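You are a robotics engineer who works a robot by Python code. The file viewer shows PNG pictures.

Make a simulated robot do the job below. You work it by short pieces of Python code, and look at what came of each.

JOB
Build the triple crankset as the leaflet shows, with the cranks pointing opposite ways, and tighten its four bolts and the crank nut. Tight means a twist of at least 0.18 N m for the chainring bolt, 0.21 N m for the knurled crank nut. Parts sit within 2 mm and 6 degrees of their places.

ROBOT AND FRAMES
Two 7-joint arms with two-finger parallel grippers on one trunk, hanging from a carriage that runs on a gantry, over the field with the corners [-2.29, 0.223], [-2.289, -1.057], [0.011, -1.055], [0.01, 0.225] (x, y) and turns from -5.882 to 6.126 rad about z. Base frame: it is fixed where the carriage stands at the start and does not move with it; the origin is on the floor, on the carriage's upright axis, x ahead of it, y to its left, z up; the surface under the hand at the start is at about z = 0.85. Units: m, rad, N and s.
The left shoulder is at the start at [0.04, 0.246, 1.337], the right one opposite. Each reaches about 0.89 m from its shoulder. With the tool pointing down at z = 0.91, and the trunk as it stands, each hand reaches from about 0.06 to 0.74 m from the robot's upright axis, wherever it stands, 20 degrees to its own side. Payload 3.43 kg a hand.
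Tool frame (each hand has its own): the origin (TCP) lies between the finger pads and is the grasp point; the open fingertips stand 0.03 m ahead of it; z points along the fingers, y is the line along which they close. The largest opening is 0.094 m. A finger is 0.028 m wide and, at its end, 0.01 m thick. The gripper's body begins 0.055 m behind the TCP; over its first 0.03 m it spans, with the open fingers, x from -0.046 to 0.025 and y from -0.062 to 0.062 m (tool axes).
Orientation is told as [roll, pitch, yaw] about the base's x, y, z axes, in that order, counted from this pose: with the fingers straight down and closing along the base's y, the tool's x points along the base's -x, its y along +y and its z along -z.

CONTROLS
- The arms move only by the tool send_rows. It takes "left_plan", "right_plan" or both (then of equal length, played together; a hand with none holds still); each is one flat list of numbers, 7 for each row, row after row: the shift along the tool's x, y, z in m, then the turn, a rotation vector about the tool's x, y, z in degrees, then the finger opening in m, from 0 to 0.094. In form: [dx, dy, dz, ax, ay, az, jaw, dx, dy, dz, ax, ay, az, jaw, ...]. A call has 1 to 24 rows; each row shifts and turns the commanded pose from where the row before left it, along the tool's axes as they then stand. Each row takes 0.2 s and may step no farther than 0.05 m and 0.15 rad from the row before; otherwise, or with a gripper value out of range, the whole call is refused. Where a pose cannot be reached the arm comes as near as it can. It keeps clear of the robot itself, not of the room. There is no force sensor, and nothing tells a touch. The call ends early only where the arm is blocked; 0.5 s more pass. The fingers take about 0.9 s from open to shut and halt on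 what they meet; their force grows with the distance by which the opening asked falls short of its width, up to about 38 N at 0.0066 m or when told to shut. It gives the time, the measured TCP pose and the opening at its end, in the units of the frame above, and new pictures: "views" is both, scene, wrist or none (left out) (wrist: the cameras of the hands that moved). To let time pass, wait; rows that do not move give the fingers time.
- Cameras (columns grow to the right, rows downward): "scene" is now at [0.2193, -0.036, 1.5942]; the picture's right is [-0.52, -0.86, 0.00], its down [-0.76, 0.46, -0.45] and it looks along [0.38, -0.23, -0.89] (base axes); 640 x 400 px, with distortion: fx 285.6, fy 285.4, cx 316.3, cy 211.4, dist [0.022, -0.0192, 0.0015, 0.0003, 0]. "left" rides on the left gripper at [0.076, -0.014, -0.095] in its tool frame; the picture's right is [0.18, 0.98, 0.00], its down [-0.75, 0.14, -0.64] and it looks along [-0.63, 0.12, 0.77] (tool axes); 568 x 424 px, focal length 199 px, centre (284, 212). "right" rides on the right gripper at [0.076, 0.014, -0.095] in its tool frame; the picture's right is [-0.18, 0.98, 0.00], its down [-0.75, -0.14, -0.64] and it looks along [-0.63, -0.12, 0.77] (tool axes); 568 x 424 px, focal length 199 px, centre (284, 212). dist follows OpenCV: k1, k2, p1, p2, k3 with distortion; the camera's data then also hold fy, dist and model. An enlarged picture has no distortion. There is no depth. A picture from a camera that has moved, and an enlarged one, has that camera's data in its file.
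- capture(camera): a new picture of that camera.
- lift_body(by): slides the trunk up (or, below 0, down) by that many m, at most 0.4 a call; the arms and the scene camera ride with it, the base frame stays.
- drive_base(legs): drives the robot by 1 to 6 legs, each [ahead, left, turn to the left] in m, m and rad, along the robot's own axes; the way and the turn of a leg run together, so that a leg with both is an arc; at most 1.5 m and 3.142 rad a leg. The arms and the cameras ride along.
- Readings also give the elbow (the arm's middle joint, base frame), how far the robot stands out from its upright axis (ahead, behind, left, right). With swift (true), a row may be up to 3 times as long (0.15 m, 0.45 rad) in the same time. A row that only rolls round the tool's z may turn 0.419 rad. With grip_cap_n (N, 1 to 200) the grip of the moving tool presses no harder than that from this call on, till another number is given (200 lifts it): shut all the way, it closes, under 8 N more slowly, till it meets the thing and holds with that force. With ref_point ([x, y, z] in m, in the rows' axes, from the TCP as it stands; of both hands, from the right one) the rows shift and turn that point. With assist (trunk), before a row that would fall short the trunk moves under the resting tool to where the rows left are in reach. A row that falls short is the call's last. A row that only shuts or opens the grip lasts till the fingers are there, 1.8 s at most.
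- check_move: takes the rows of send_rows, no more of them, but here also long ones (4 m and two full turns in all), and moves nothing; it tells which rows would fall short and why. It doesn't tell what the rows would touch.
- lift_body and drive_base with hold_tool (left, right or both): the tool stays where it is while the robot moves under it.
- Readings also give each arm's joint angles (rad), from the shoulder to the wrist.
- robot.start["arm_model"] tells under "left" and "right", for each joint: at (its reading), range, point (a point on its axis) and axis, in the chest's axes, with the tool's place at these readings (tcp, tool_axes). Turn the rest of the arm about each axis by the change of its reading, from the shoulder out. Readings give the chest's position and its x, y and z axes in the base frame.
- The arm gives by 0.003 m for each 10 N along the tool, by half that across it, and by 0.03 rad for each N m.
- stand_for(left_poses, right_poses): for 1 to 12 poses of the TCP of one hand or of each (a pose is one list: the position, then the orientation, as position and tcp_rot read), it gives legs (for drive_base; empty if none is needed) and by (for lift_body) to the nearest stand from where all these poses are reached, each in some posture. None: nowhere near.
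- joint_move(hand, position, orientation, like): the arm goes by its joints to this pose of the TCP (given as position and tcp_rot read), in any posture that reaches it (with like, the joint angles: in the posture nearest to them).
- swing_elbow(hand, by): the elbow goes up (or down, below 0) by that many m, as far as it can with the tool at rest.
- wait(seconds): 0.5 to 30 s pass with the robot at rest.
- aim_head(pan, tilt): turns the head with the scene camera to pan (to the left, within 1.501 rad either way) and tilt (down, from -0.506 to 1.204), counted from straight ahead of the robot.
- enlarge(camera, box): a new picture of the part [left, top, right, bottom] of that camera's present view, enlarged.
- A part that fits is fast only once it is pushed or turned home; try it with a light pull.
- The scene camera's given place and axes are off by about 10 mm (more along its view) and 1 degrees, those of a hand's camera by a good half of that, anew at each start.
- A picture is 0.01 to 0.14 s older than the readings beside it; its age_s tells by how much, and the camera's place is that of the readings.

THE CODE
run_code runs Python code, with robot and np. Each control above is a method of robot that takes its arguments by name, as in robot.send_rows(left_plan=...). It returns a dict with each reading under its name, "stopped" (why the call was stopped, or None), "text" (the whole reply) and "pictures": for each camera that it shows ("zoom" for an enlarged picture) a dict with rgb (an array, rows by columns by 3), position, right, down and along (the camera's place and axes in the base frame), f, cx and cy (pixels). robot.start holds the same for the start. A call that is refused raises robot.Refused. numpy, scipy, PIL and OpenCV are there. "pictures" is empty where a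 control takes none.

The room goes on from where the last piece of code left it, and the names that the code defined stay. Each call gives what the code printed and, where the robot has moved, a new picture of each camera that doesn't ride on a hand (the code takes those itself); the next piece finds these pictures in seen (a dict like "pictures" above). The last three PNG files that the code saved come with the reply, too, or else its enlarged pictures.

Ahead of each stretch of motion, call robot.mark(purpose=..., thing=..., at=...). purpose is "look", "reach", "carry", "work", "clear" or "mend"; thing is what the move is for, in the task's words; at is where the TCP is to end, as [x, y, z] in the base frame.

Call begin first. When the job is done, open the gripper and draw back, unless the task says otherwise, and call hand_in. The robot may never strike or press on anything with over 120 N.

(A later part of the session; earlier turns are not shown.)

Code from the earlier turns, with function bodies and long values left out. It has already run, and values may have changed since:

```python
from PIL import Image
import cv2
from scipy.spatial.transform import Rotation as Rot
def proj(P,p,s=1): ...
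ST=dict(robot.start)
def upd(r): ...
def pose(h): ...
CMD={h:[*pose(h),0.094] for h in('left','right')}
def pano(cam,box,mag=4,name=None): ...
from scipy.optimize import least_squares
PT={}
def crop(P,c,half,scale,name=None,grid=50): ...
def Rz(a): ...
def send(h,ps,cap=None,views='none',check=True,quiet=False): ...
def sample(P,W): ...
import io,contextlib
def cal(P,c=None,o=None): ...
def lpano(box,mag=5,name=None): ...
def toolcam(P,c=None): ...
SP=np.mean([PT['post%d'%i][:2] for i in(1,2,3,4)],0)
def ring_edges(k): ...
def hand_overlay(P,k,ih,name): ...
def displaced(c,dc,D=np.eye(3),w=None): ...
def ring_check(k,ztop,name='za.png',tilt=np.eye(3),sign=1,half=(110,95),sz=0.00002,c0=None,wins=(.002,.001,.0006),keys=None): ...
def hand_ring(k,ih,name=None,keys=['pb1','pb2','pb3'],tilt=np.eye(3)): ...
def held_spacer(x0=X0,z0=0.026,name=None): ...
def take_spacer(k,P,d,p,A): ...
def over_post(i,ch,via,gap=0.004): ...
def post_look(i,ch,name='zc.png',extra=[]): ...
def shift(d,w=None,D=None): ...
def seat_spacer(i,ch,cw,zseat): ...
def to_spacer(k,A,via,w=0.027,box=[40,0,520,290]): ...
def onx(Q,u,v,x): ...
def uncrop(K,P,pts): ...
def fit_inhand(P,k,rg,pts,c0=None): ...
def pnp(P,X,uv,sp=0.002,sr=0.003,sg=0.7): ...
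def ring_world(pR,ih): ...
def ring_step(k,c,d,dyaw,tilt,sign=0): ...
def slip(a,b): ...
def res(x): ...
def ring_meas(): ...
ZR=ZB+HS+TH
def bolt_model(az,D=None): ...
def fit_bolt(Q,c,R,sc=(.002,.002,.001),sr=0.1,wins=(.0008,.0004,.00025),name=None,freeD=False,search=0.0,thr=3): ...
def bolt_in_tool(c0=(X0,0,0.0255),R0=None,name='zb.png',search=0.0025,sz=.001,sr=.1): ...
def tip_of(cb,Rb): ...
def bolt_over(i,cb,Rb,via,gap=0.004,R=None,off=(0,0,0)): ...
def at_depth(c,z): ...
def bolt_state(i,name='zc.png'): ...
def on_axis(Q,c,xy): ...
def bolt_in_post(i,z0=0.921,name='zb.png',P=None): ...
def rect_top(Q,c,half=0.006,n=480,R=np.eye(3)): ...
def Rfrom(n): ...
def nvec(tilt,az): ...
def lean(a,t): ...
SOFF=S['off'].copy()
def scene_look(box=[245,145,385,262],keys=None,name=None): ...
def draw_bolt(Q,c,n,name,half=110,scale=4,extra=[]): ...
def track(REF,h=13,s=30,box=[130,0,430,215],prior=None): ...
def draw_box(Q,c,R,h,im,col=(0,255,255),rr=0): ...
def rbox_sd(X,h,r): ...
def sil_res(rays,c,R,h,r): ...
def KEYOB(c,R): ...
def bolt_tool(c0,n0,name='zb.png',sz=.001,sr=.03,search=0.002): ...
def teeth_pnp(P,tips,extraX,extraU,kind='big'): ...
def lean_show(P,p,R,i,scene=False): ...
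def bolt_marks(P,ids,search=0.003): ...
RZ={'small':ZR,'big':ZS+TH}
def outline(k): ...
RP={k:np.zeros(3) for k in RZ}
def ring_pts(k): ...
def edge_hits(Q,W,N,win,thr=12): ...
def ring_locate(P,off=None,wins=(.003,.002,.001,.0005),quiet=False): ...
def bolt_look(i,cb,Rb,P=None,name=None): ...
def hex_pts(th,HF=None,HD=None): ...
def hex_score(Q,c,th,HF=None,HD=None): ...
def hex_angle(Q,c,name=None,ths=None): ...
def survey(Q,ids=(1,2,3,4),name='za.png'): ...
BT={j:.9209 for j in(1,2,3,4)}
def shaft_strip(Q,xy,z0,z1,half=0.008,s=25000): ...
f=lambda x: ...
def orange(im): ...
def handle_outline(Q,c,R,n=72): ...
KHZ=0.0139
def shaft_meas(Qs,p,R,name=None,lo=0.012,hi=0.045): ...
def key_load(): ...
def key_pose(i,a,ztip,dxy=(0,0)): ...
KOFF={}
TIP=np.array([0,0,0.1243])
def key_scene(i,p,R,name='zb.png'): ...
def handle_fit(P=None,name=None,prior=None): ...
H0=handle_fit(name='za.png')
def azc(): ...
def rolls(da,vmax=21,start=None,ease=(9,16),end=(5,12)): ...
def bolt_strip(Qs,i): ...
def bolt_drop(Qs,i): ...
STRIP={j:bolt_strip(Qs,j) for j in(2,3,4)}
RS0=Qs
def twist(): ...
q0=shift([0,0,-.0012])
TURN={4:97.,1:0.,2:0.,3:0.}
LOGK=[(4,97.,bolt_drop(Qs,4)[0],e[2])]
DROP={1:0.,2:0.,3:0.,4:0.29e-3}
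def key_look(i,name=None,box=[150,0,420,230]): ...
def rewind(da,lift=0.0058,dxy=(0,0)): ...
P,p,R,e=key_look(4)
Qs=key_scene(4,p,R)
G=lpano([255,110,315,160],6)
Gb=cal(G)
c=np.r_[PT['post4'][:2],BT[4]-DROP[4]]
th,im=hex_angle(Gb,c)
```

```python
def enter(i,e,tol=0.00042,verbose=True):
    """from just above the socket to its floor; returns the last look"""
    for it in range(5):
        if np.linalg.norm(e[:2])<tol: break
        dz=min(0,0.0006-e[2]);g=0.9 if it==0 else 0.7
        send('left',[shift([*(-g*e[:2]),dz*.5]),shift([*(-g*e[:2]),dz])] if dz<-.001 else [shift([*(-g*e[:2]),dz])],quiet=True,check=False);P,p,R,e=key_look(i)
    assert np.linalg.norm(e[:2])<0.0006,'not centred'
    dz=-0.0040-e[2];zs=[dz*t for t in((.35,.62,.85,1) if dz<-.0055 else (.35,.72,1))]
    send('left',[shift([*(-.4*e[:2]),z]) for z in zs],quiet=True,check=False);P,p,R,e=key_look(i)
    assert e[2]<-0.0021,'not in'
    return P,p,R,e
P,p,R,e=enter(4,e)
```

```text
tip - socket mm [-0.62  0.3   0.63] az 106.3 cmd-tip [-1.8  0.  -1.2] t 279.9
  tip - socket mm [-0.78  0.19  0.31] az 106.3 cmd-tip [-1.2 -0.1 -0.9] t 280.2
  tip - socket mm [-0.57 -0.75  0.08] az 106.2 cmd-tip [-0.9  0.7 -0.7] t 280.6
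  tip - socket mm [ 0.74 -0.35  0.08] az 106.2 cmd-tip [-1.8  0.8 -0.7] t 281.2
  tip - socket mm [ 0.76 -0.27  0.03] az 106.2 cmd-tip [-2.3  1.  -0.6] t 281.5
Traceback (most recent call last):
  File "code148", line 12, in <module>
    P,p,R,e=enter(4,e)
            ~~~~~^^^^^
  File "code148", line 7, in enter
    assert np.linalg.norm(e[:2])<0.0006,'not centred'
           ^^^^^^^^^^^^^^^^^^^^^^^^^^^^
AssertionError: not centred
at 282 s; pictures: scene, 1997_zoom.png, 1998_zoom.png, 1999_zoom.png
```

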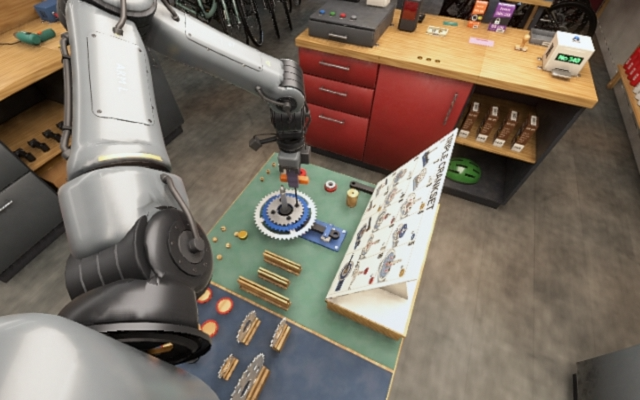

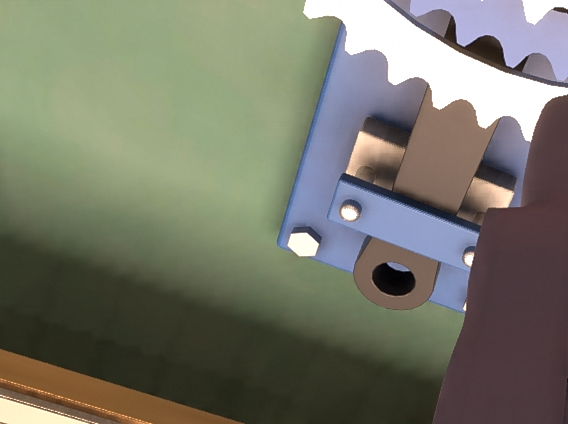

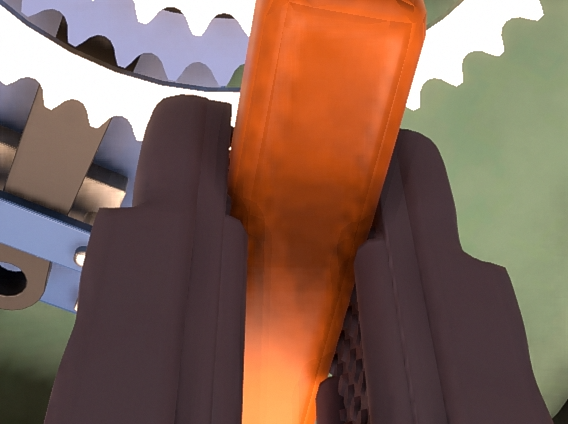

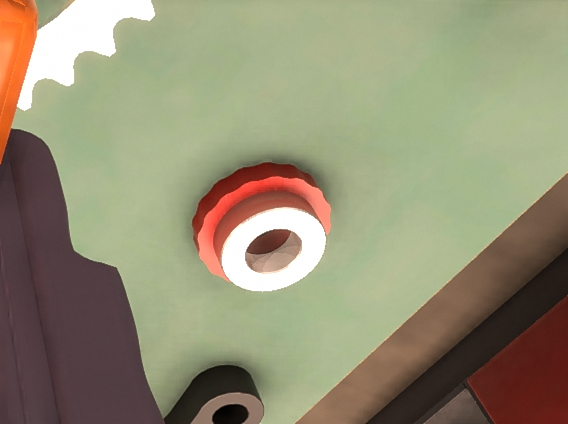

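```python
send('left',[shift([-.0001,0,-.0012]),shift([-.0002,.0001,-.0024])],quiet=True,check=False)
P,p,R,e=key_look(4);Qs=key_scene(4,p,R);H=handle_fit(prior=H0)
```

```text
tip - socket mm [ 0.18  0.13 -2.75] az 106.3 cmd-tip [-1.9  0.7 -0.3] t 282.2
  scene off [ 1.3  2.1 -2.1  0.3 -0.4  0.3] edges 421
  shaft lateral -0.15 mm (n 119) along [ 0.52 -0.86] end -1.60 mm edge 10 el 51
  handle in hand mm [ 0.29 -0.59 -0.43] deg [ 0.09 -0.26  0.84] n 33
at 282 s; pictures: scene, zb.png
```

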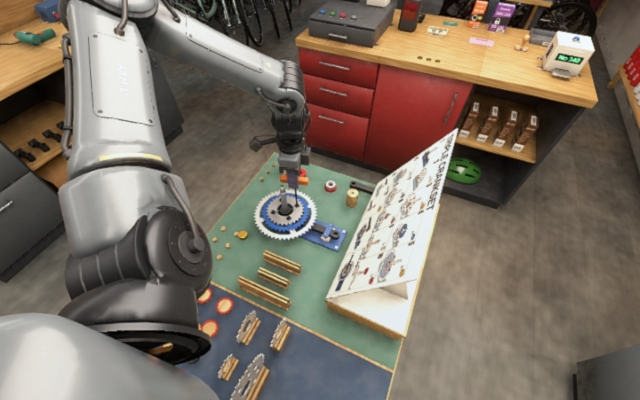

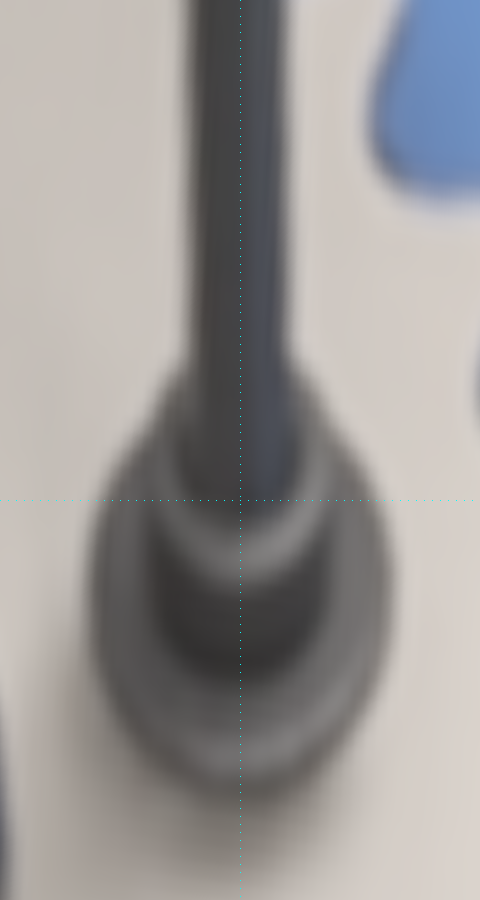

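```python
KO={4:np.array([-.0018,.0004,-.0006])}   # commanded tip minus true tip at the start of a stroke
def sock(i): return np.r_[PT['post%d'%i][:2],BT[i]-DROP[i]]
def cmd_at(i,dz,R=None,dxy=(0,0)):
    R=CMD['left'][1] if R is None else R;return (sock(i)+KO[i]+[*dxy,dz]-R@TIP,R,0)
def scene_drop(i):
    S=pano('scene',[245,160,352,245],6)
    with contextlib.redirect_stdout(io.StringIO()): Qs=ring_locate(S,off=SOFF,wins=(.002,.001,.0007))
    return bolt_drop(Qs,i),Qs
def bolt_drop(Qs,i):
    g=bolt_strip(Qs,i);t=STRIP[i][55:165,45:155];m=cv2.matchTemplate(g[45:225,40:160],t,cv2.TM_CCOEFF_NORMED);j,k=np.unravel_index(m.argmax(),m.shape)
    f=lambda y0,y1,y2:.5*(y0-y2)/(y0-2*y1+y2);d=(j-10+(f(*m[j-1:j+2,k]) if 0<j<len(m)-1 else 0))*.1
    return round(float(d),2),round(float(m.max()),2),int(k-5)
def stroke(i,da,push=-0.0042,**k):
    q=cmd_at(i,push);q=(np.r_[CMD['left'][0][:2],q[0][2]],q[1],0);pre=[q] if abs(q[0][2]-CMD['left'][0][2])>.0003 else [];q=q if pre else tuple(CMD['left'])
    send('left',pre+rolls(-da,start=q,**k),quiet=True);TURN[i]+=da;DROP[i]+=da/360*.001
    P,p,R,e=key_look(i);d=scene_drop(i)[0] if i in STRIP else None
    print('   bolt',i,'turned %.0f'%TURN[i],'expected drop %.2f'%(DROP[i]*1000),'scene',d,'twist %.2f'%twist(),'w',ST['left_width']);LOGK.append((i,TURN[i],d and d[0],e[2]));return P,p,R,e
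def rewind(i,a,lift=0.005):
    up=[shift([0,0,lift*t]) for t in(.45,.9,1)];up[-1]=(np.r_[cmd_at(i,0)[0][:2],up[-1][0][2]],up[-1][1],0);rl=rolls(a-azc(),start=up[-1])
    send('left',up+rl,quiet=True);return key_look(i)
def enter(i,e,tol=0.0009):
    for it in range(3):
        o=CMD['left'][0]+CMD['left'][1]@TIP-(sock(i)+e);KO[i][:2]+=(o[:2]-KO[i][:2])*(.35 if np.linalg.norm(o[:2]-KO[i][:2])<.0011 else .8)
        if np.linalg.norm((sock(i)+KO[i]-o-sock(i))[:2])<tol and np.linalg.norm(e[:2])<0.0013: break
        send('left',[cmd_at(i,max(.0008,e[2]*.5)),cmd_at(i,.0008)],quiet=True,check=False);P,p,R,e=key_look(i)
    send('left',[cmd_at(i,z) for z in(.0004,-.0012,-.0026,-.0033)],quiet=True,check=False);P,p,R,e=key_look(i)
    assert e[2]<-0.0019,'not in'
    return P,p,R,e
P,p,R,e=stroke(4,azc()+15)
for n in range(2):
    P,p,R,e=rewind(4,106.3);P,p,R,e=enter(4,e);P,p,R,e=stroke(4,121.3);TURN[4]-=1.3
H=handle_fit(prior=H0,name='za.png')
```

```text
tip - socket mm [ 0.04 -0.12 -3.67] az -15.1 cmd-tip [-1.8  1.  -0.8] t 284.4
   bolt 4 turned 218 expected drop 0.63 scene (0.59, 1.0, 0) twist -0.22 w 0.0172
  tip - socket mm [0.6  1.04 0.81] az 105.9 cmd-tip [-2.4 -0.6 -0.3] t 286.8
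  tip - socket mm [ 0.24  0.16 -2.7 ] az 106.0 cmd-tip [-2.5 -0.6 -1.2] t 287.9
  tip - socket mm [-0.   -0.15 -3.52] az -15.3 cmd-tip [-2.3 -0.3 -0.9] t 290.1
   bolt 4 turned 340 expected drop 0.96 scene (0.95, 1.0, 0) twist -0.45 w 0.0172
  tip - socket mm [-0.16  0.27  1.46] az 106.2 cmd-tip [-2.1 -0.7 -0.9] t 292.7
  tip - socket mm [ 0.27  0.14 -2.71] az 106.0 cmd-tip [-2.5 -0.7 -1.2] t 293.7
  tip - socket mm [-0.04 -0.22 -3.66] az -15.0 cmd-tip [-2.2 -0.3 -0.8] t 296.0
   bolt 4 turned 460 expected drop 1.30 scene (1.25, 1.0, 0) twist -0.05 w 0.0172
  handle in hand mm [ 0.93 -0.12 -0.63] deg [ 0.26 -0.23 -0.72] n 33
at 296 s; pictures: scene, za.png
```

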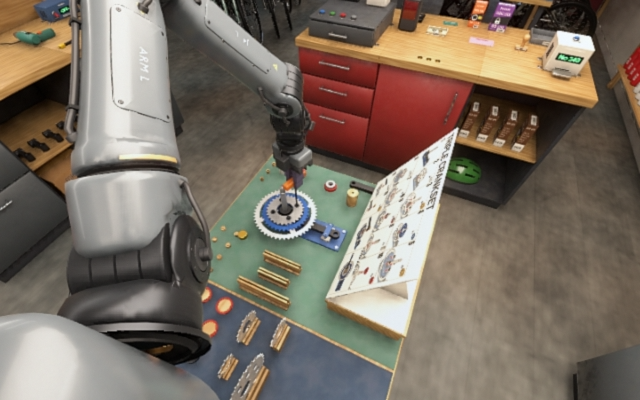

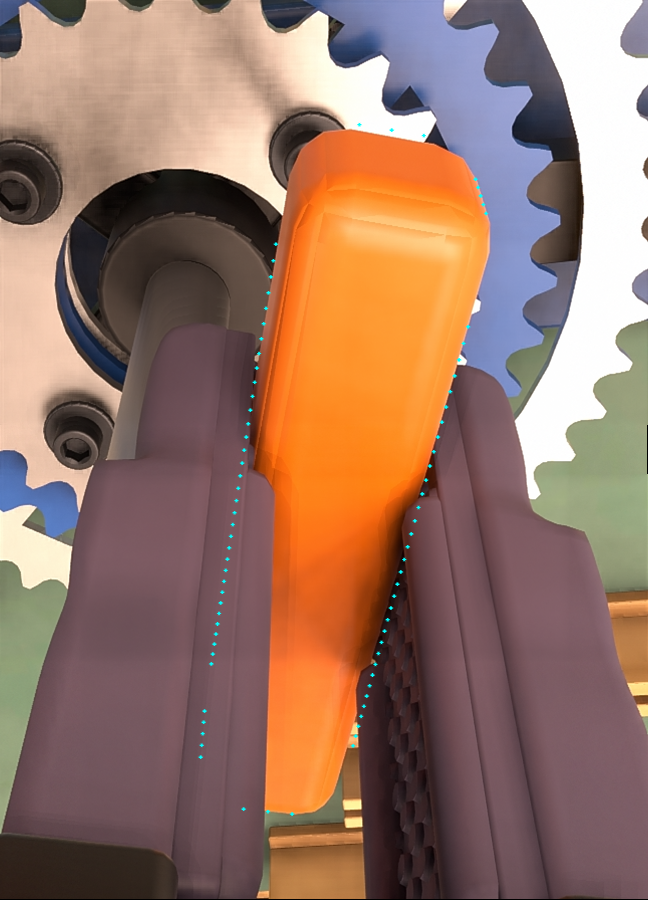

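```python
def enter(i,e,tol=0.0009):
    for it in range(3):
        o=CMD['left'][0]+CMD['left'][1]@TIP-(sock(i)+e);KO[i][:2]+=(o[:2]-KO[i][:2])*(.35 if np.linalg.norm(o[:2]-KO[i][:2])<.0011 else .8)
        if np.linalg.norm((KO[i]-o)[:2])<tol and np.linalg.norm(e[:2])<0.0013: break
        send('left',[cmd_at(i,max(.0008,e[2]*.5)),cmd_at(i,.0008)],quiet=True,check=False);P,p,R,e=key_look(i)
    send('left',[cmd_at(i,z) for z in(.0002,-.0016,-.0032,-.004)],quiet=True,check=False);P,p,R,e=key_look(i)
    assert e[2]<-0.0022,'not in'
    return P,p,R,e
def cycle(i,a0,a1):
    P,p,R,e=rewind(i,a0+1.3);P,p,R,e=enter(i,e);TURN[i]-=1.3;DROP[i]-=1.3/360*.001;out=stroke(i,a0+1.3-a1)
    assert abs(twist())<0.8,'twist';return out
DROP[4]=TURN[4]/360*.001
for n in range(5): P,p,R,e=cycle(4,105,-15)
d,Qs=scene_drop(4);K=draw_bolt(Qs,sock(4),np.array([0,0,1.]),'za.png',half=35,scale=11)
```

```text
tip - socket mm [-0.19 -0.23  1.14] az 106.3 cmd-tip [-2.  -0.3 -0.6] t 298.5
  tip - socket mm [ 0.33  0.11 -2.9 ] az 106.1 cmd-tip [-2.5 -0.6 -1.7] t 299.6
  tip - socket mm [-0.05 -0.24 -3.51] az -15.2 cmd-tip [-2.1 -0.2 -0.8] t 301.6
   bolt 4 turned 578 expected drop 1.61 scene (1.57, 0.99, 0) twist -0.33 w 0.0172
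  tip - socket mm [-0.07 -0.62  1.64] az 106.3 cmd-tip [-2.1  0.2 -0.9] t 304.2
  tip - socket mm [ 0.39  0.14 -3.44] az 106.2 cmd-tip [-2.5 -0.4 -1.2] t 305.2
  tip - socket mm [-0.09 -0.25 -3.66] az -15.2 cmd-tip [-2.   0.  -0.6] t 307.1
   bolt 4 turned 698 expected drop 1.94 scene (1.9, 0.99, 1) twist -0.22 w 0.0172
  tip - socket mm [0.37 0.27 1.21] az 106.4 cmd-tip [-2.5 -0.5 -0.5] t 309.6
  tip - socket mm [ 0.4   0.11 -3.39] az 106.2 cmd-tip [-2.7 -0.4 -1.2] t 310.5
  tip - socket mm [-0.13 -0.25 -3.6 ] az -15.2 cmd-tip [-2.1 -0.1 -0.7] t 312.7
   bolt 4 turned 818 expected drop 2.27 scene (2.21, 0.99, 1) twist -0.16 w 0.0172
  tip - socket mm [-0.68 -0.14  1.66] az 106.1 cmd-tip [-1.6 -0.2 -0.9] t 315.2
  tip - socket mm [ 0.38  0.1  -3.33] az 106.1 cmd-tip [-2.4 -0.4 -1.3] t 316.3
  tip - socket mm [-0.16 -0.24 -3.53] az -15.3 cmd-tip [-1.9 -0.  -0.7] t 318.3
   bolt 4 turned 938 expected drop 2.61 scene (2.52, 0.99, 1) twist -0.45 w 0.0172
  tip - socket mm [-0.47  0.05  1.19] az 106.1 cmd-tip [-1.6 -0.3 -0.5] t 321.0
  tip - socket mm [ 0.44  0.07 -3.43] az 106.0 cmd-tip [-2.3 -0.4 -1.2] t 321.9
  tip - socket mm [-0.15 -0.24 -3.62] az -15.0 cmd-tip [-1.7 -0.1 -0.6] t 323.9
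   bolt 4 turned 1058 expected drop 2.94 scene (2.86, 0.99, 1) twist -0.22 w 0.0172
at 324 s; pictures: scene, za.png
```

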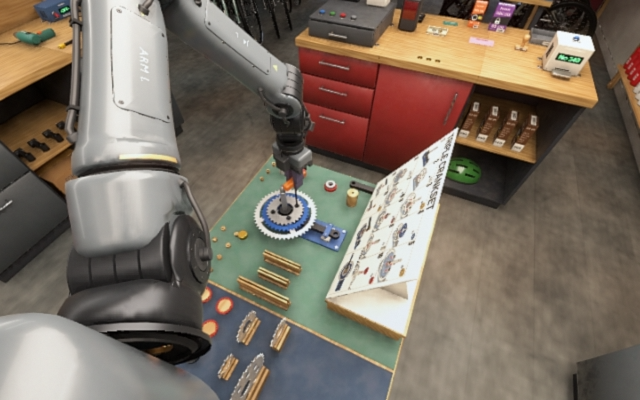

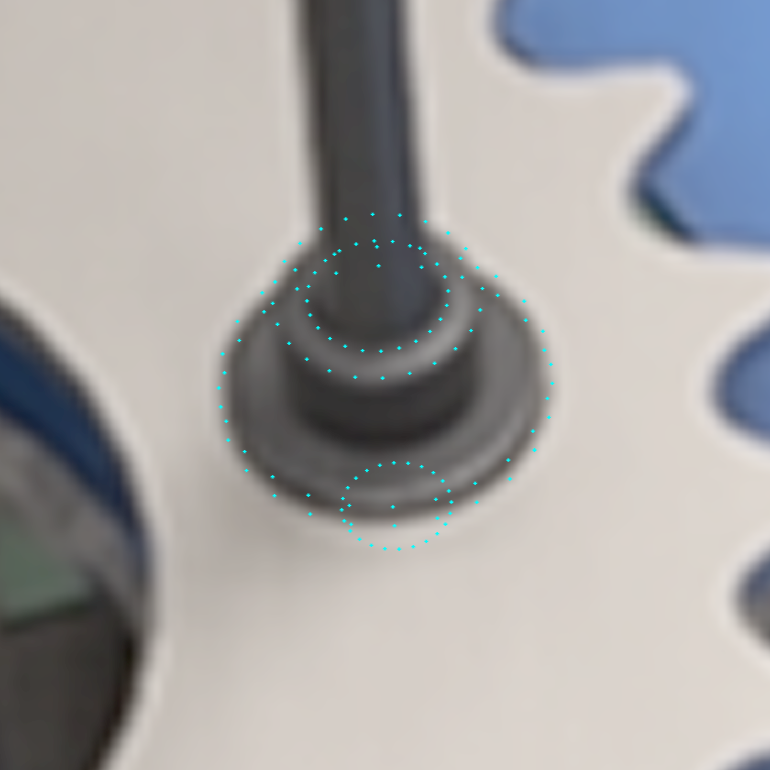

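```python
def handle_angle(name=None):
    G=lpano([250,125,344,245],6);Q=toolcam(G);m=cv2.GaussianBlur(orange(Q['rgb']),(0,0),.8);out=[]
    for xs,sy,z in((np.arange(.022,.034,.001),1,KHZ-.0055),(np.arange(.022,.034,.001),-1,KHZ+.0035)):
        ys=[]
        for x_ in xs:
            y=np.linspace(.003,.022,191)*sy;uv=proj(Q,np.stack([x_+0*y,y,z+0*y],1)).astype(np.float32);v=cv2.remap(m,uv[None,:,0],uv[None,:,1],cv2.INTER_LINEAR)[0]
            thr=v[:10].mean()*.6;k=np.argmax(v<thr);ys.append(y[k])
        out.append(np.median(ys))
    if name: Image.fromarray(Q['rgb']).save(name)
    return np.degrees(np.mean(out)/.028)
def nip(i,steps,ref,lim=2.5):
    for da in steps:
        send('left',rolls(-da,vmax=10,ease=(7,),end=(4,)),cap=13,quiet=True,check=False);TURN[i]+=da;DROP[i]+=da/360*.001
        ha=handle_angle('za.png')-ref;print('   az %.0f turned %.0f handle %.2f wrist %.2f w %.4f'%(azc(),TURN[i],ha,twist(),ST['left_width']))
        if abs(ha)>lim or abs(twist())>1.0: return ha
    return None
P,p,R,e=rewind(4,106.3);P,p,R,e=enter(4,e);TURN[4]-=1.3
HA0=handle_angle();print(HA0)
ha=nip(4,[31.3,20,15,15,15,13,12],HA0);print(scene_drop(4)[0])
```

```text
tip - socket mm [ 0.38 -0.76  1.4 ] az 106.1 cmd-tip [-2.2  0.5 -0.7] t 326.5
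  tip - socket mm [ 0.43  0.06 -3.39] az 106.0 cmd-tip [-2.4 -0.1 -1.2] t 327.3
-0.10231389198764639
   az 75 turned 1088 handle 0.10 wrist -0.19 w 0.0171
   az 55 turned 1108 handle 0.00 wrist 0.04 w 0.0171
   az 40 turned 1124 handle 0.10 wrist 0.03 w 0.0171
   az 25 turned 1138 handle 0.00 wrist 0.01 w 0.0171
   az 10 turned 1154 handle 0.00 wrist -0.11 w 0.0171
   az -3 turned 1166 handle 0.00 wrist -0.19 w 0.0171
   az -15 turned 1178 handle -0.10 wrist -0.22 w 0.0171
(3.19, 0.99, 1)
at 334 s; pictures: scene, za.png
```

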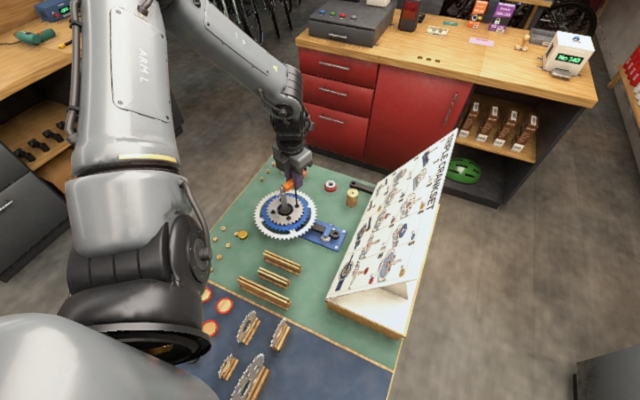

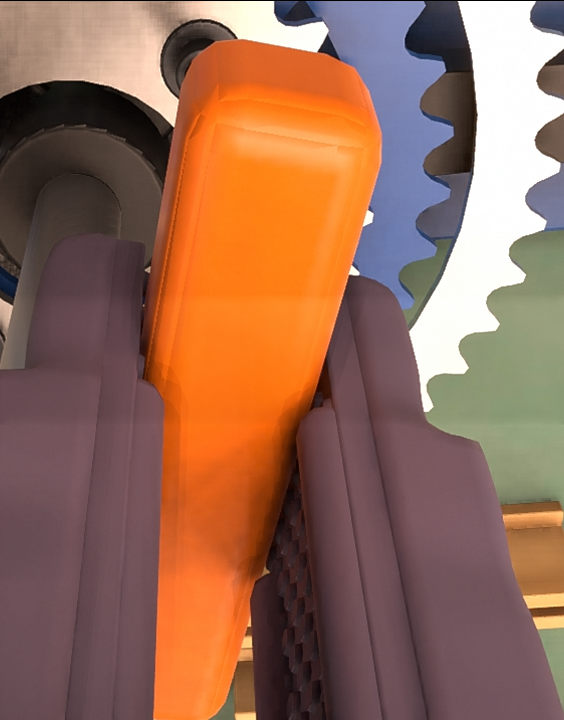

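```python
def rewind(i,a,lift=0.005,pre=[]):
    b=pre[-1] if pre else tuple(CMD['left']);up=[(b[0]+[0,0,lift*t],b[1],0) for t in(.45,.9,1)];up[-1]=(np.r_[cmd_at(i,0)[0][:2],up[-1][0][2]],up[-1][1],0)
    a0=np.degrees(np.arctan2(b[1][1,0],b[1][0,0]));rl=rolls((a-a0+180)%360-180,start=up[-1])
    send('left',pre+up+rl,cap=200,quiet=True);return key_look(i)
P,p,R,e=rewind(4,106.3);P,p,R,e=enter(4,e);TURN[4]-=1.3
HA0=handle_angle();print(HA0)
ha=nip(4,[16.3,15,15,15,15,15,15,15],HA0);print(scene_drop(4)[0])
```

```text
tip - socket mm [0.03 0.22 1.25] az 106.3 cmd-tip [-2.  -0.2 -0.5] t 336.4
  tip - socket mm [ 0.48 -0.12 -3.28] az 106.2 cmd-tip [-2.5  0.  -1.3] t 337.7
-0.10231389198764639
   az 90 turned 1194 handle -0.10 wrist -0.24 w 0.0176
   az 75 turned 1208 handle 0.10 wrist -0.14 w 0.0176
   az 60 turned 1224 handle 0.00 wrist -0.15 w 0.0176
   az 45 turned 1238 handle 0.00 wrist 0.24 w 0.0176
   az 30 turned 1254 handle 0.00 wrist -0.00 w 0.0176
   az 15 turned 1268 handle 0.00 wrist 0.16 w 0.0176
   az 0 turned 1284 handle -0.10 wrist -0.09 w 0.0176
   az -15 turned 1298 handle -0.10 wrist -0.05 w 0.0176
(3.5, 0.99, 1)
at 345 s; pictures: scene, za.png
```

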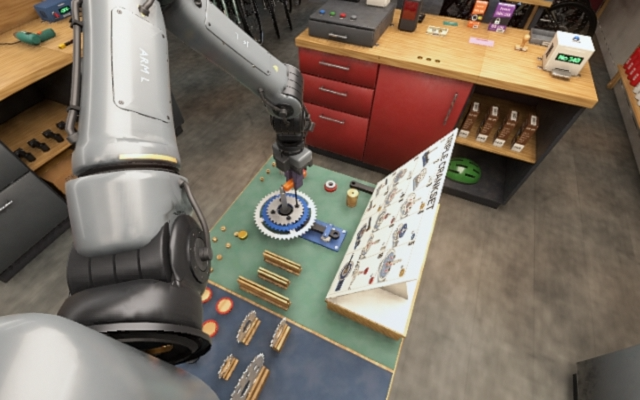

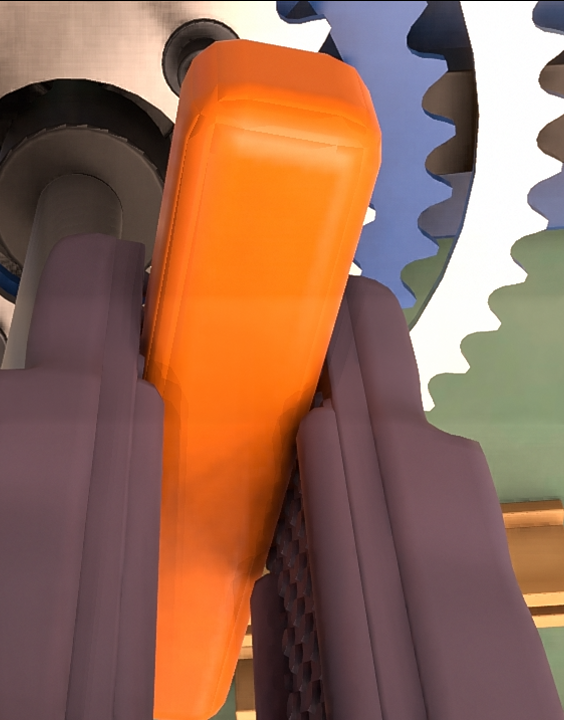

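```python
P,p,R,e=rewind(4,106.3);P,p,R,e=enter(4,e);TURN[4]-=1.3
HA0=handle_angle();print(HA0)
ha=nip(4,[16.3,15,15,15,15,15,15,15],HA0);d,Qs=scene_drop(4);print(d)
K=draw_bolt(Qs,sock(4),np.array([0,0,1.]),'zb.png',half=35,scale=11)
```

```text
tip - socket mm [0.86 0.05 1.92] az 106.3 cmd-tip [-2.9 -0.2 -1.2] t 347.7
  tip - socket mm [ 0.41 -0.37 -0.61] az 106.2 cmd-tip [-2.7  0.2 -4. ] t 348.6
Traceback (most recent call last):
  File "code154", line 1, in <module>
    P,p,R,e=rewind(4,106.3);P,p,R,e=enter(4,e);TURN[4]-=1.3
                                    ~~~~~^^^^^
  File "code151", line 7, in enter
    assert e[2]<-0.0022,'not in'
           ^^^^^^^^^^^^
AssertionError: not in
at 349 s; pictures: scene, 2420_zoom.png, 2421_zoom.png, 2422_zoom.png
```

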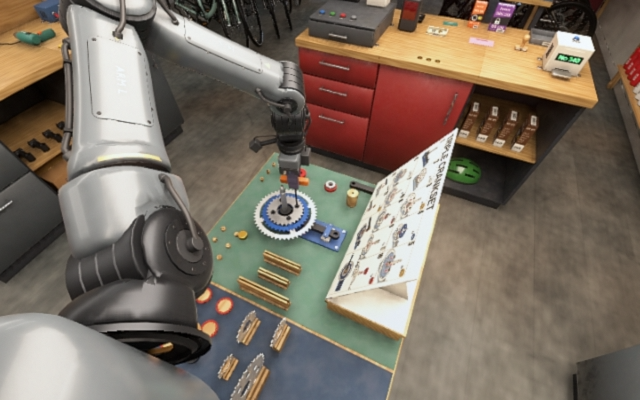

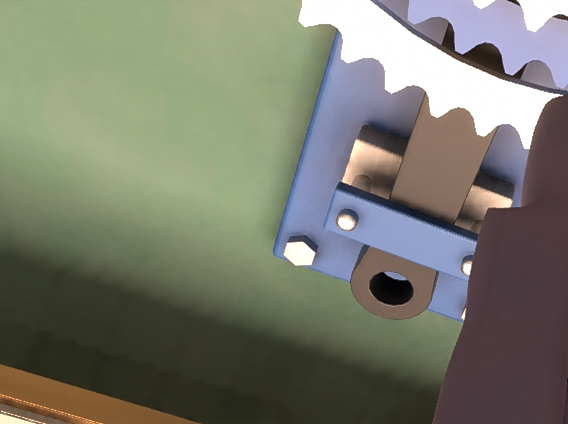

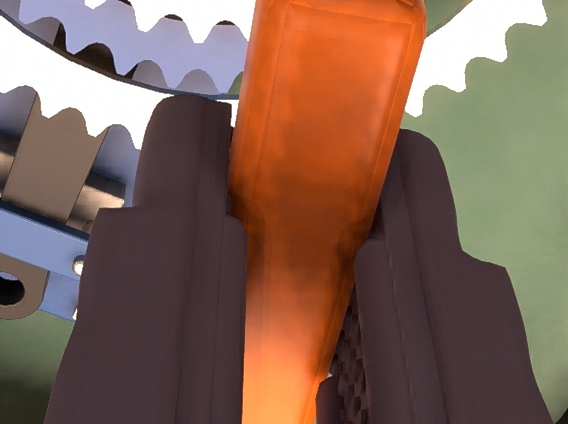

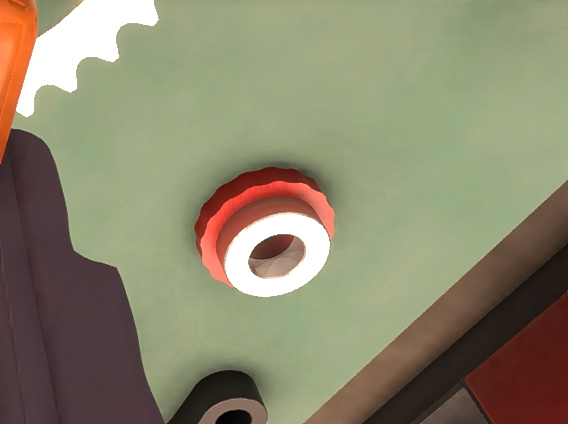

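```python
robot.mark(purpose='work',thing='chainring bolt',at=CMD['left'][0].tolist())
b=shift([0,.0005,.0008]);send('left',[b,(b[0],Rz(3)@b[1],0),(b[0],Rz(-2)@b[1],0),(b[0]-[0,0,.0008],Rz(-2)@b[1],0)],quiet=True,check=False)
P,p,R,e=key_look(4);Qs=key_scene(4,p,R);print(handle_angle())
```

```text
tip - socket mm [ 0.41 -0.36 -1.27] az 104.8 cmd-tip [-2.7  0.7 -3.3] t 349.5
  scene off [ 1.7  1.5 -2.1  0.9 -0.1  0.4] edges 426
  shaft lateral -0.55 mm (n 120) along [ 0.52 -0.85] end -3.00 mm edge 12 el 52
-0.10231389198764639
at 350 s; pictures: scene, zb.png
```

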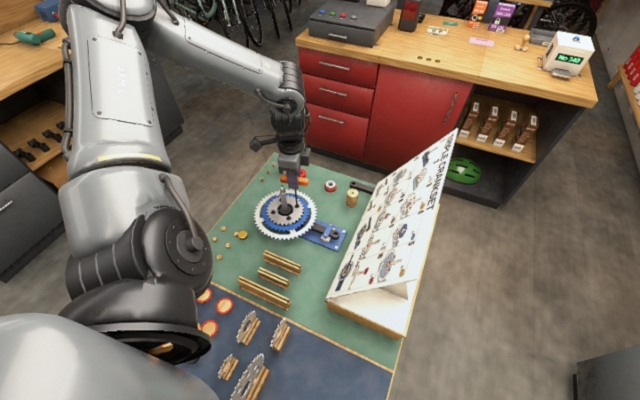

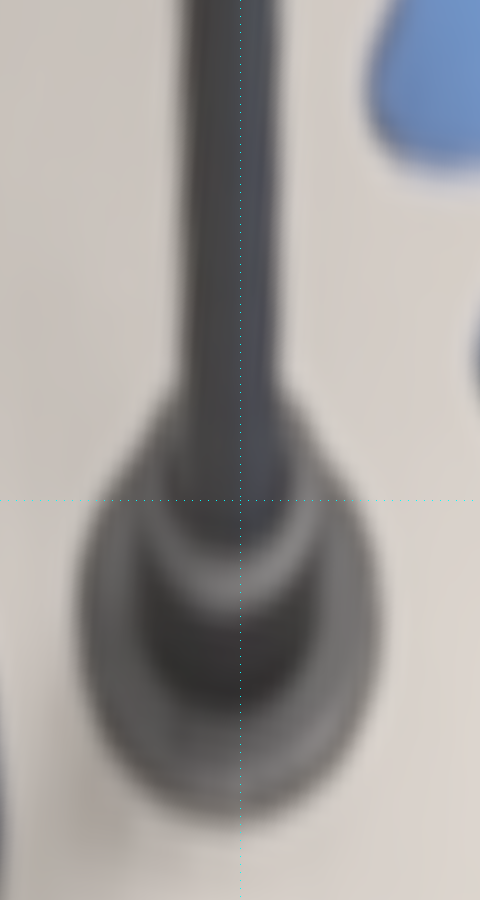

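```python
b=tuple(CMD['left']);send('left',[(b[0],Rz(2)@b[1],0),(b[0],Rz(3.7)@b[1],0)],quiet=True,check=False)
P,p,R,e=key_look(4);print(handle_angle(),twist())
```

```text
tip - socket mm [ 0.39 -0.33 -1.95] az 107.7 cmd-tip [-2.7  0.7 -2.7] t 350.4
-0.10231389198764639 -0.3071015252913511
at 350 s; pictures: scene, 2450_zoom.png, 2451_zoom.png, 2452_zoom.png
```

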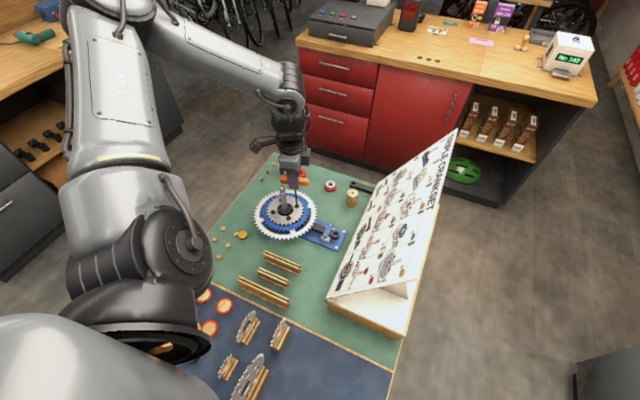

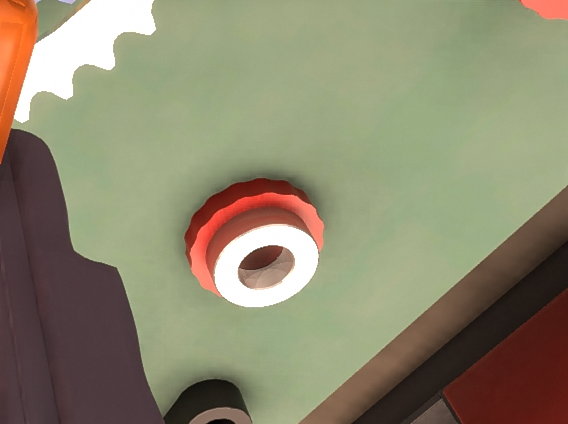

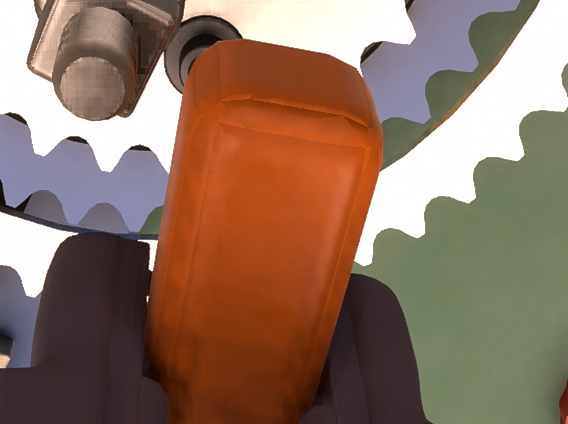

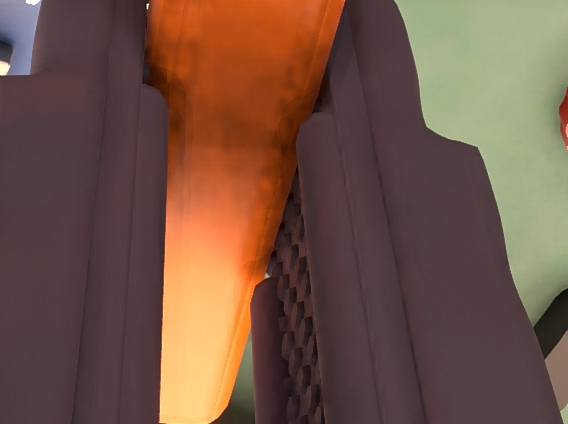

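```python
def ring_shift(Q):
    for k in RZ:
        x=np.zeros(3);W0,N0=ring_pts(k);c0=np.r_[SP+RP[k][:2],RZ[k]]
        for win in(.0012,.0007):
            D=Rz(np.degrees(x[2]));W,uv,nn=edge_hits(Q,c0+np.r_[x[:2],0]+(W0-c0)@D.T,N0@D.T,win);c1=c0+np.r_[x[:2],0]
            s=least_squares(lambda y:((proj(Q,c1+np.r_[y[:2],0]+(W-c1)@Rz(np.degrees(y[2])).T)-uv)*nn).sum(1),np.zeros(3),loss='cauchy',x_scale=.001);x=x+s.x
        print('  ',k,(x[:2]*1000).round(2),np.degrees(x[2]).round(2),len(W))
print('start');ring_shift(RS0)
d,Qs=scene_drop(4);Q2=dict(Qs)
S=pano('scene',[245,160,352,245],6);S['off']=None
for kk in('position','right','down','along'): Q2[kk]=RS0[kk]
print('now, same camera as at the start');ring_shift(Q2);print(d,bolt_drop(Q2,4),[bolt_drop(Q2,j) for j in(2,3)])
a_=crop(RS0,proj(RS0,np.r_[SP,ZR]),(110,90),4)['rgb'];b_=crop(Q2,proj(RS0,np.r_[SP,ZR]),(110,90),4)['rgb']
Image.fromarray(np.hstack([b_,np.clip(128+3*(b_.astype(int)-a_),0,255).astype(np.uint8)])).save('za.png')
G=lpano([255,110,315,160],6);Image.fromarray(cv2.resize(G['rgb'],None,fx=3,fy=3,interpolation=cv2.INTER_CUBIC)).save('zb.png')
```

```text
start
   small [0.58 0.61] -0.02 179
   big [-0.05 -0.06] 0.0 322
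now, same camera as at the start
   small [-0.04  0.07] -0.21 176
   big [-0.95 -0.34] -0.01 322
(3.57, 0.99, 0) (4.74, 0.99, -2) [(1.15, 0.99, -3), (1.23, 1.0, -3)]
at 350 s; pictures: za.png, zb.png
```

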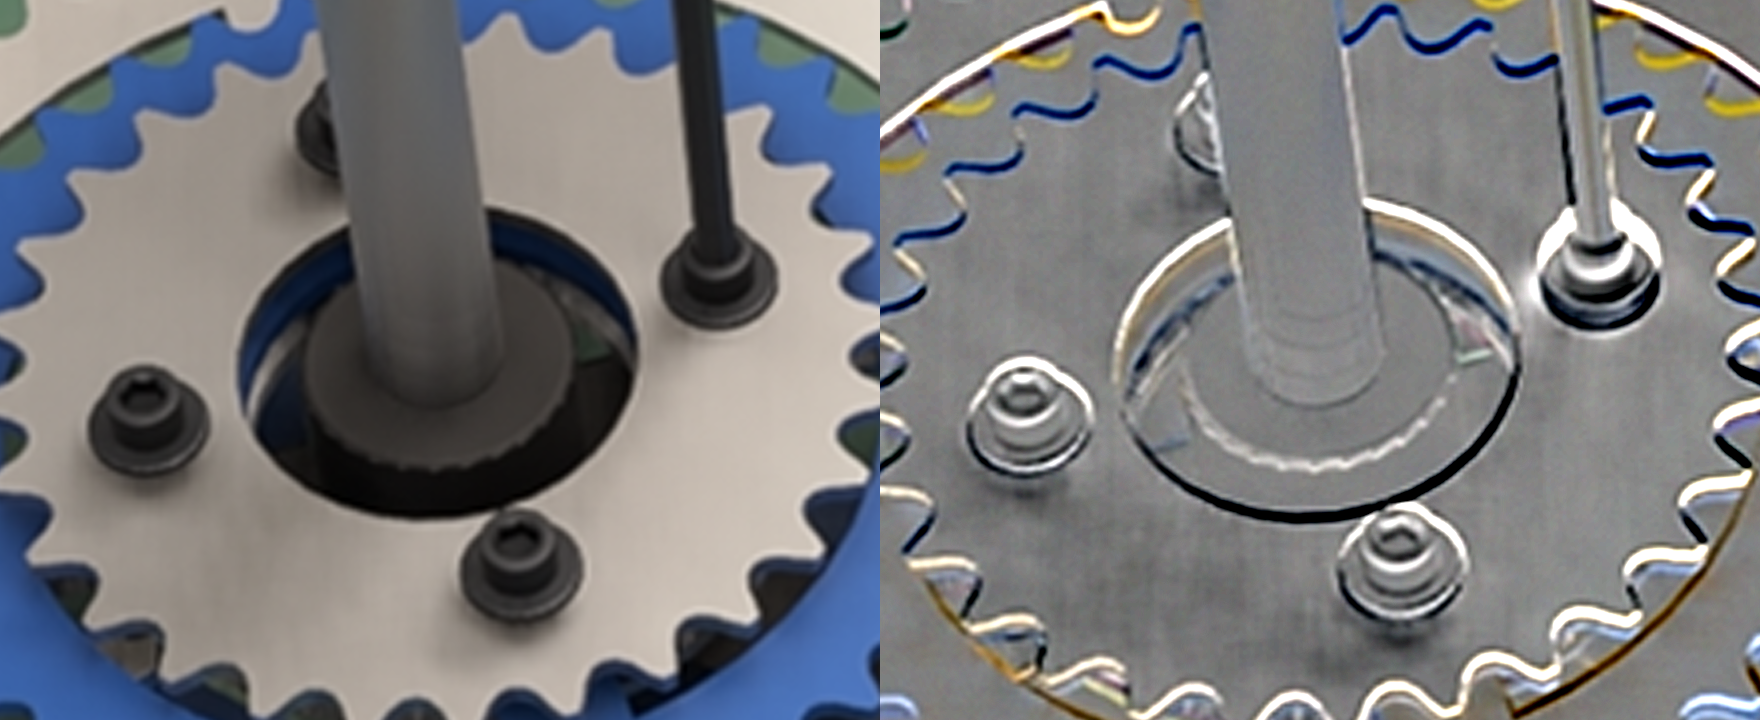

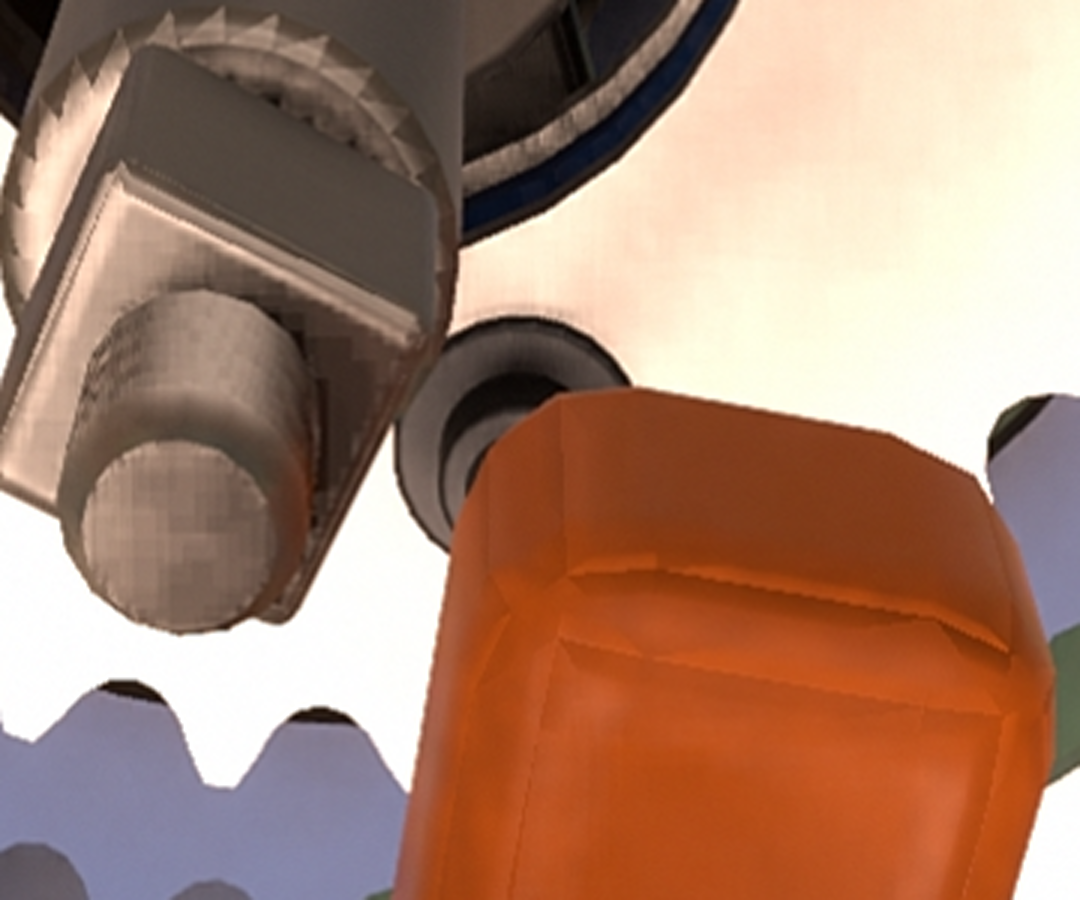

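```python
b=shift([.0003,-.0009,0]);send('left',[b,(b[0],Rz(-1.5)@b[1],0)],quiet=True,check=False)
P,p,R,e=key_look(4);print(handle_angle(),twist(),scene_drop(4)[0])
```

```text
tip - socket mm [ 0.37 -0.35 -2.39] az 106.9 cmd-tip [-2.4 -0.2 -2.2] t 351.0
-0.10231389198764639 0.2764227186454739 (3.56, 0.99, 0)
at 351 s; pictures: scene, 2476_zoom.png, 2477_zoom.png, 2478_zoom.png
```

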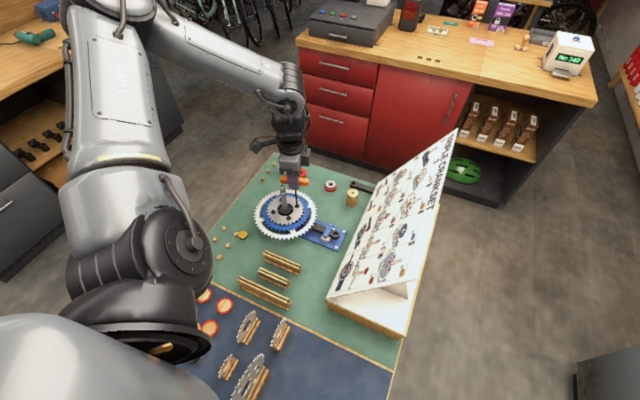

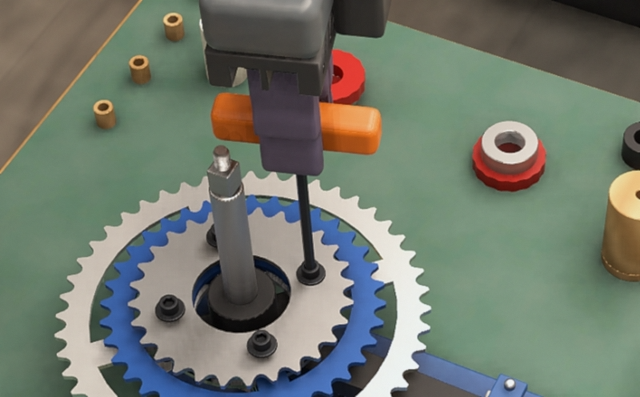

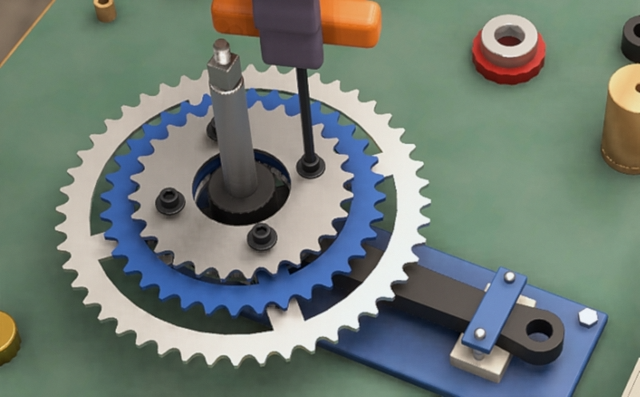

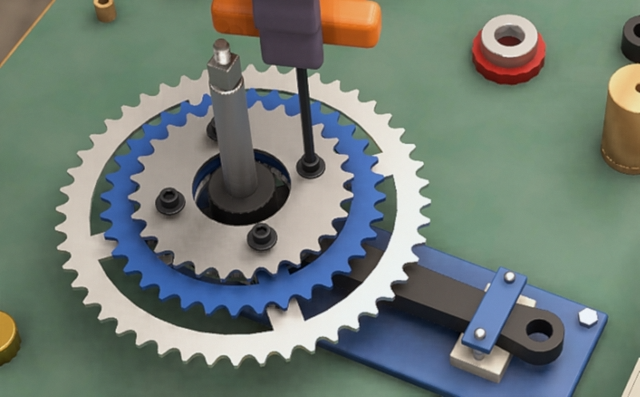

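```python
upd(robot.wait(seconds=1.0));P,p,R,e=key_look(4)
assert e[2]<-0.0023
HA0=handle_angle()
ha=nip(4,[8,8,8,8,8,10,10,12,12,12,12,12],HA0);d,Qs=scene_drop(4);print(d);P,p,R,e=key_look(4)
```

```text
tip - socket mm [ 0.34 -0.38 -2.39] az 106.8 cmd-tip [-2.3 -0.1 -2.2] t 352.0
   az 98 turned 1306 handle 0.00 wrist -0.15 w 0.0173
   az 90 turned 1314 handle 0.00 wrist -0.11 w 0.0173
   az 82 turned 1322 handle 0.10 wrist -0.07 w 0.0173
   az 74 turned 1330 handle 0.10 wrist -0.15 w 0.0173
   az 66 turned 1338 handle 0.00 wrist -0.00 w 0.0173
   az 56 turned 1348 handle 0.00 wrist -0.03 w 0.0173
   az 46 turned 1358 handle 0.00 wrist 0.00 w 0.0173
   az 34 turned 1370 handle 0.00 wrist 0.03 w 0.0173
   az 22 turned 1382 handle 0.00 wrist -0.01 w 0.0173
   az 10 turned 1394 handle -0.10 wrist 0.13 w 0.0173
   az -2 turned 1406 handle -0.20 wrist 0.09 w 0.0177
   az -14 turned 1418 handle -0.10 wrist 0.12 w 0.0177
(3.72, 0.99, 1)
  tip - socket mm [-0.7  -0.14 -2.7 ] az -13.4 cmd-tip [-1.3 -0.4 -1.6] t 361.4
at 361 s; pictures: scene, za.png
```

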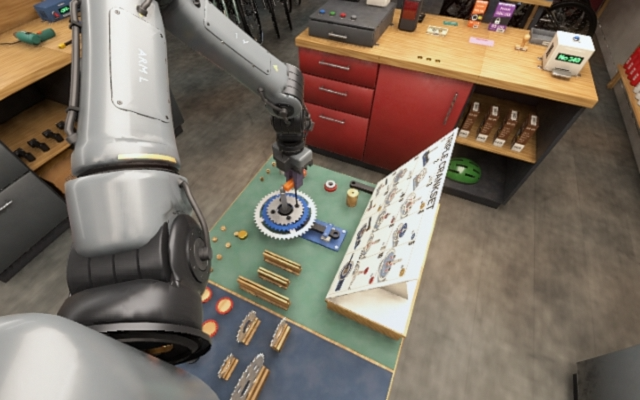

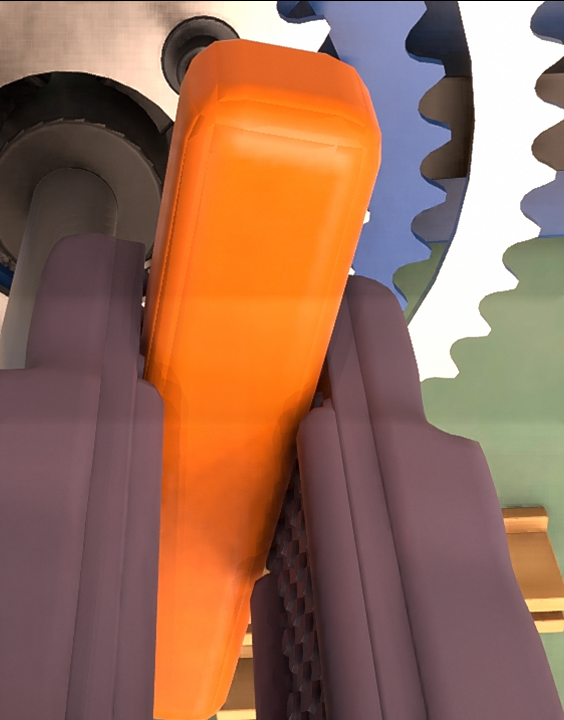

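```python
Image.fromarray(np.hstack([STRIP[4],bolt_strip(Qs,4),bolt_strip(Qs,3)]).clip(0,255).astype(np.uint8)).resize((1500,750),Image.BICUBIC).save('za.png')
print([bolt_drop(Qs,j) for j in(2,3,4)]);ring_shift(Qs)
g0=STRIP[4][:,85:115].mean(1);g1=bolt_strip(Qs,4)[:,85:115].mean(1)
print(g0[50:200:3].round().astype(int));print(g1[87:237:3].round().astype(int))
print(LOGK)
```

```text
[(-0.0, 1.0, 0), (0.01, 1.0, 0), (3.72, 0.99, 1)]
   small [0.72 0.27] -0.15 179
   big [-0.08 -0.06] -0.01 311
[29 34 39 46 55 62 67 71 71 67 60 52 43 35 30 25 23 23 22 22 21 21 20 19 18 18 19 20 23 27 32 36 40 42 44 47 50 54 60 65 67 67 64 58 51 45 42 42 45
 49]
[ 26  30  34  40  47  54  61  65  67  65  60  52  43  36  28  24  21  19  19  19  18  18  17  16  15  15  16  17  21  26  30  36  39  42  45  47  49
  52  55  58  59  59  59  58  59  67  80  95 116 134]
[(4, 97.0, 0.29, np.float64(-0.003946232755228762)), (4, np.float64(218.5), 0.59, np.float64(-0.0036727532281836117)), (4, np.float64(339.8), 0.95, np.float64(-0.0035208652425174902)), (4, np.float64(459.8), 1.25, np.float64(-0.0036604236863093664)), (4, np.float64(578.5), 1.57, np.float64(-0.0035053125628017323)), (4, np.float64(698.5), 1.9, np.float64(-0.0036609646034416743)), (4, np.float64(818.5), 2.21, np.float64(-0.003597664100756348)), (4, np.float64(938.5), 2.52, np.float64(-0.0035257006378229816)), (4, np.float64(1058.5), 2.86, np.float64(-0.00362127395648304))]
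at 361 s; pictures: za.png
```

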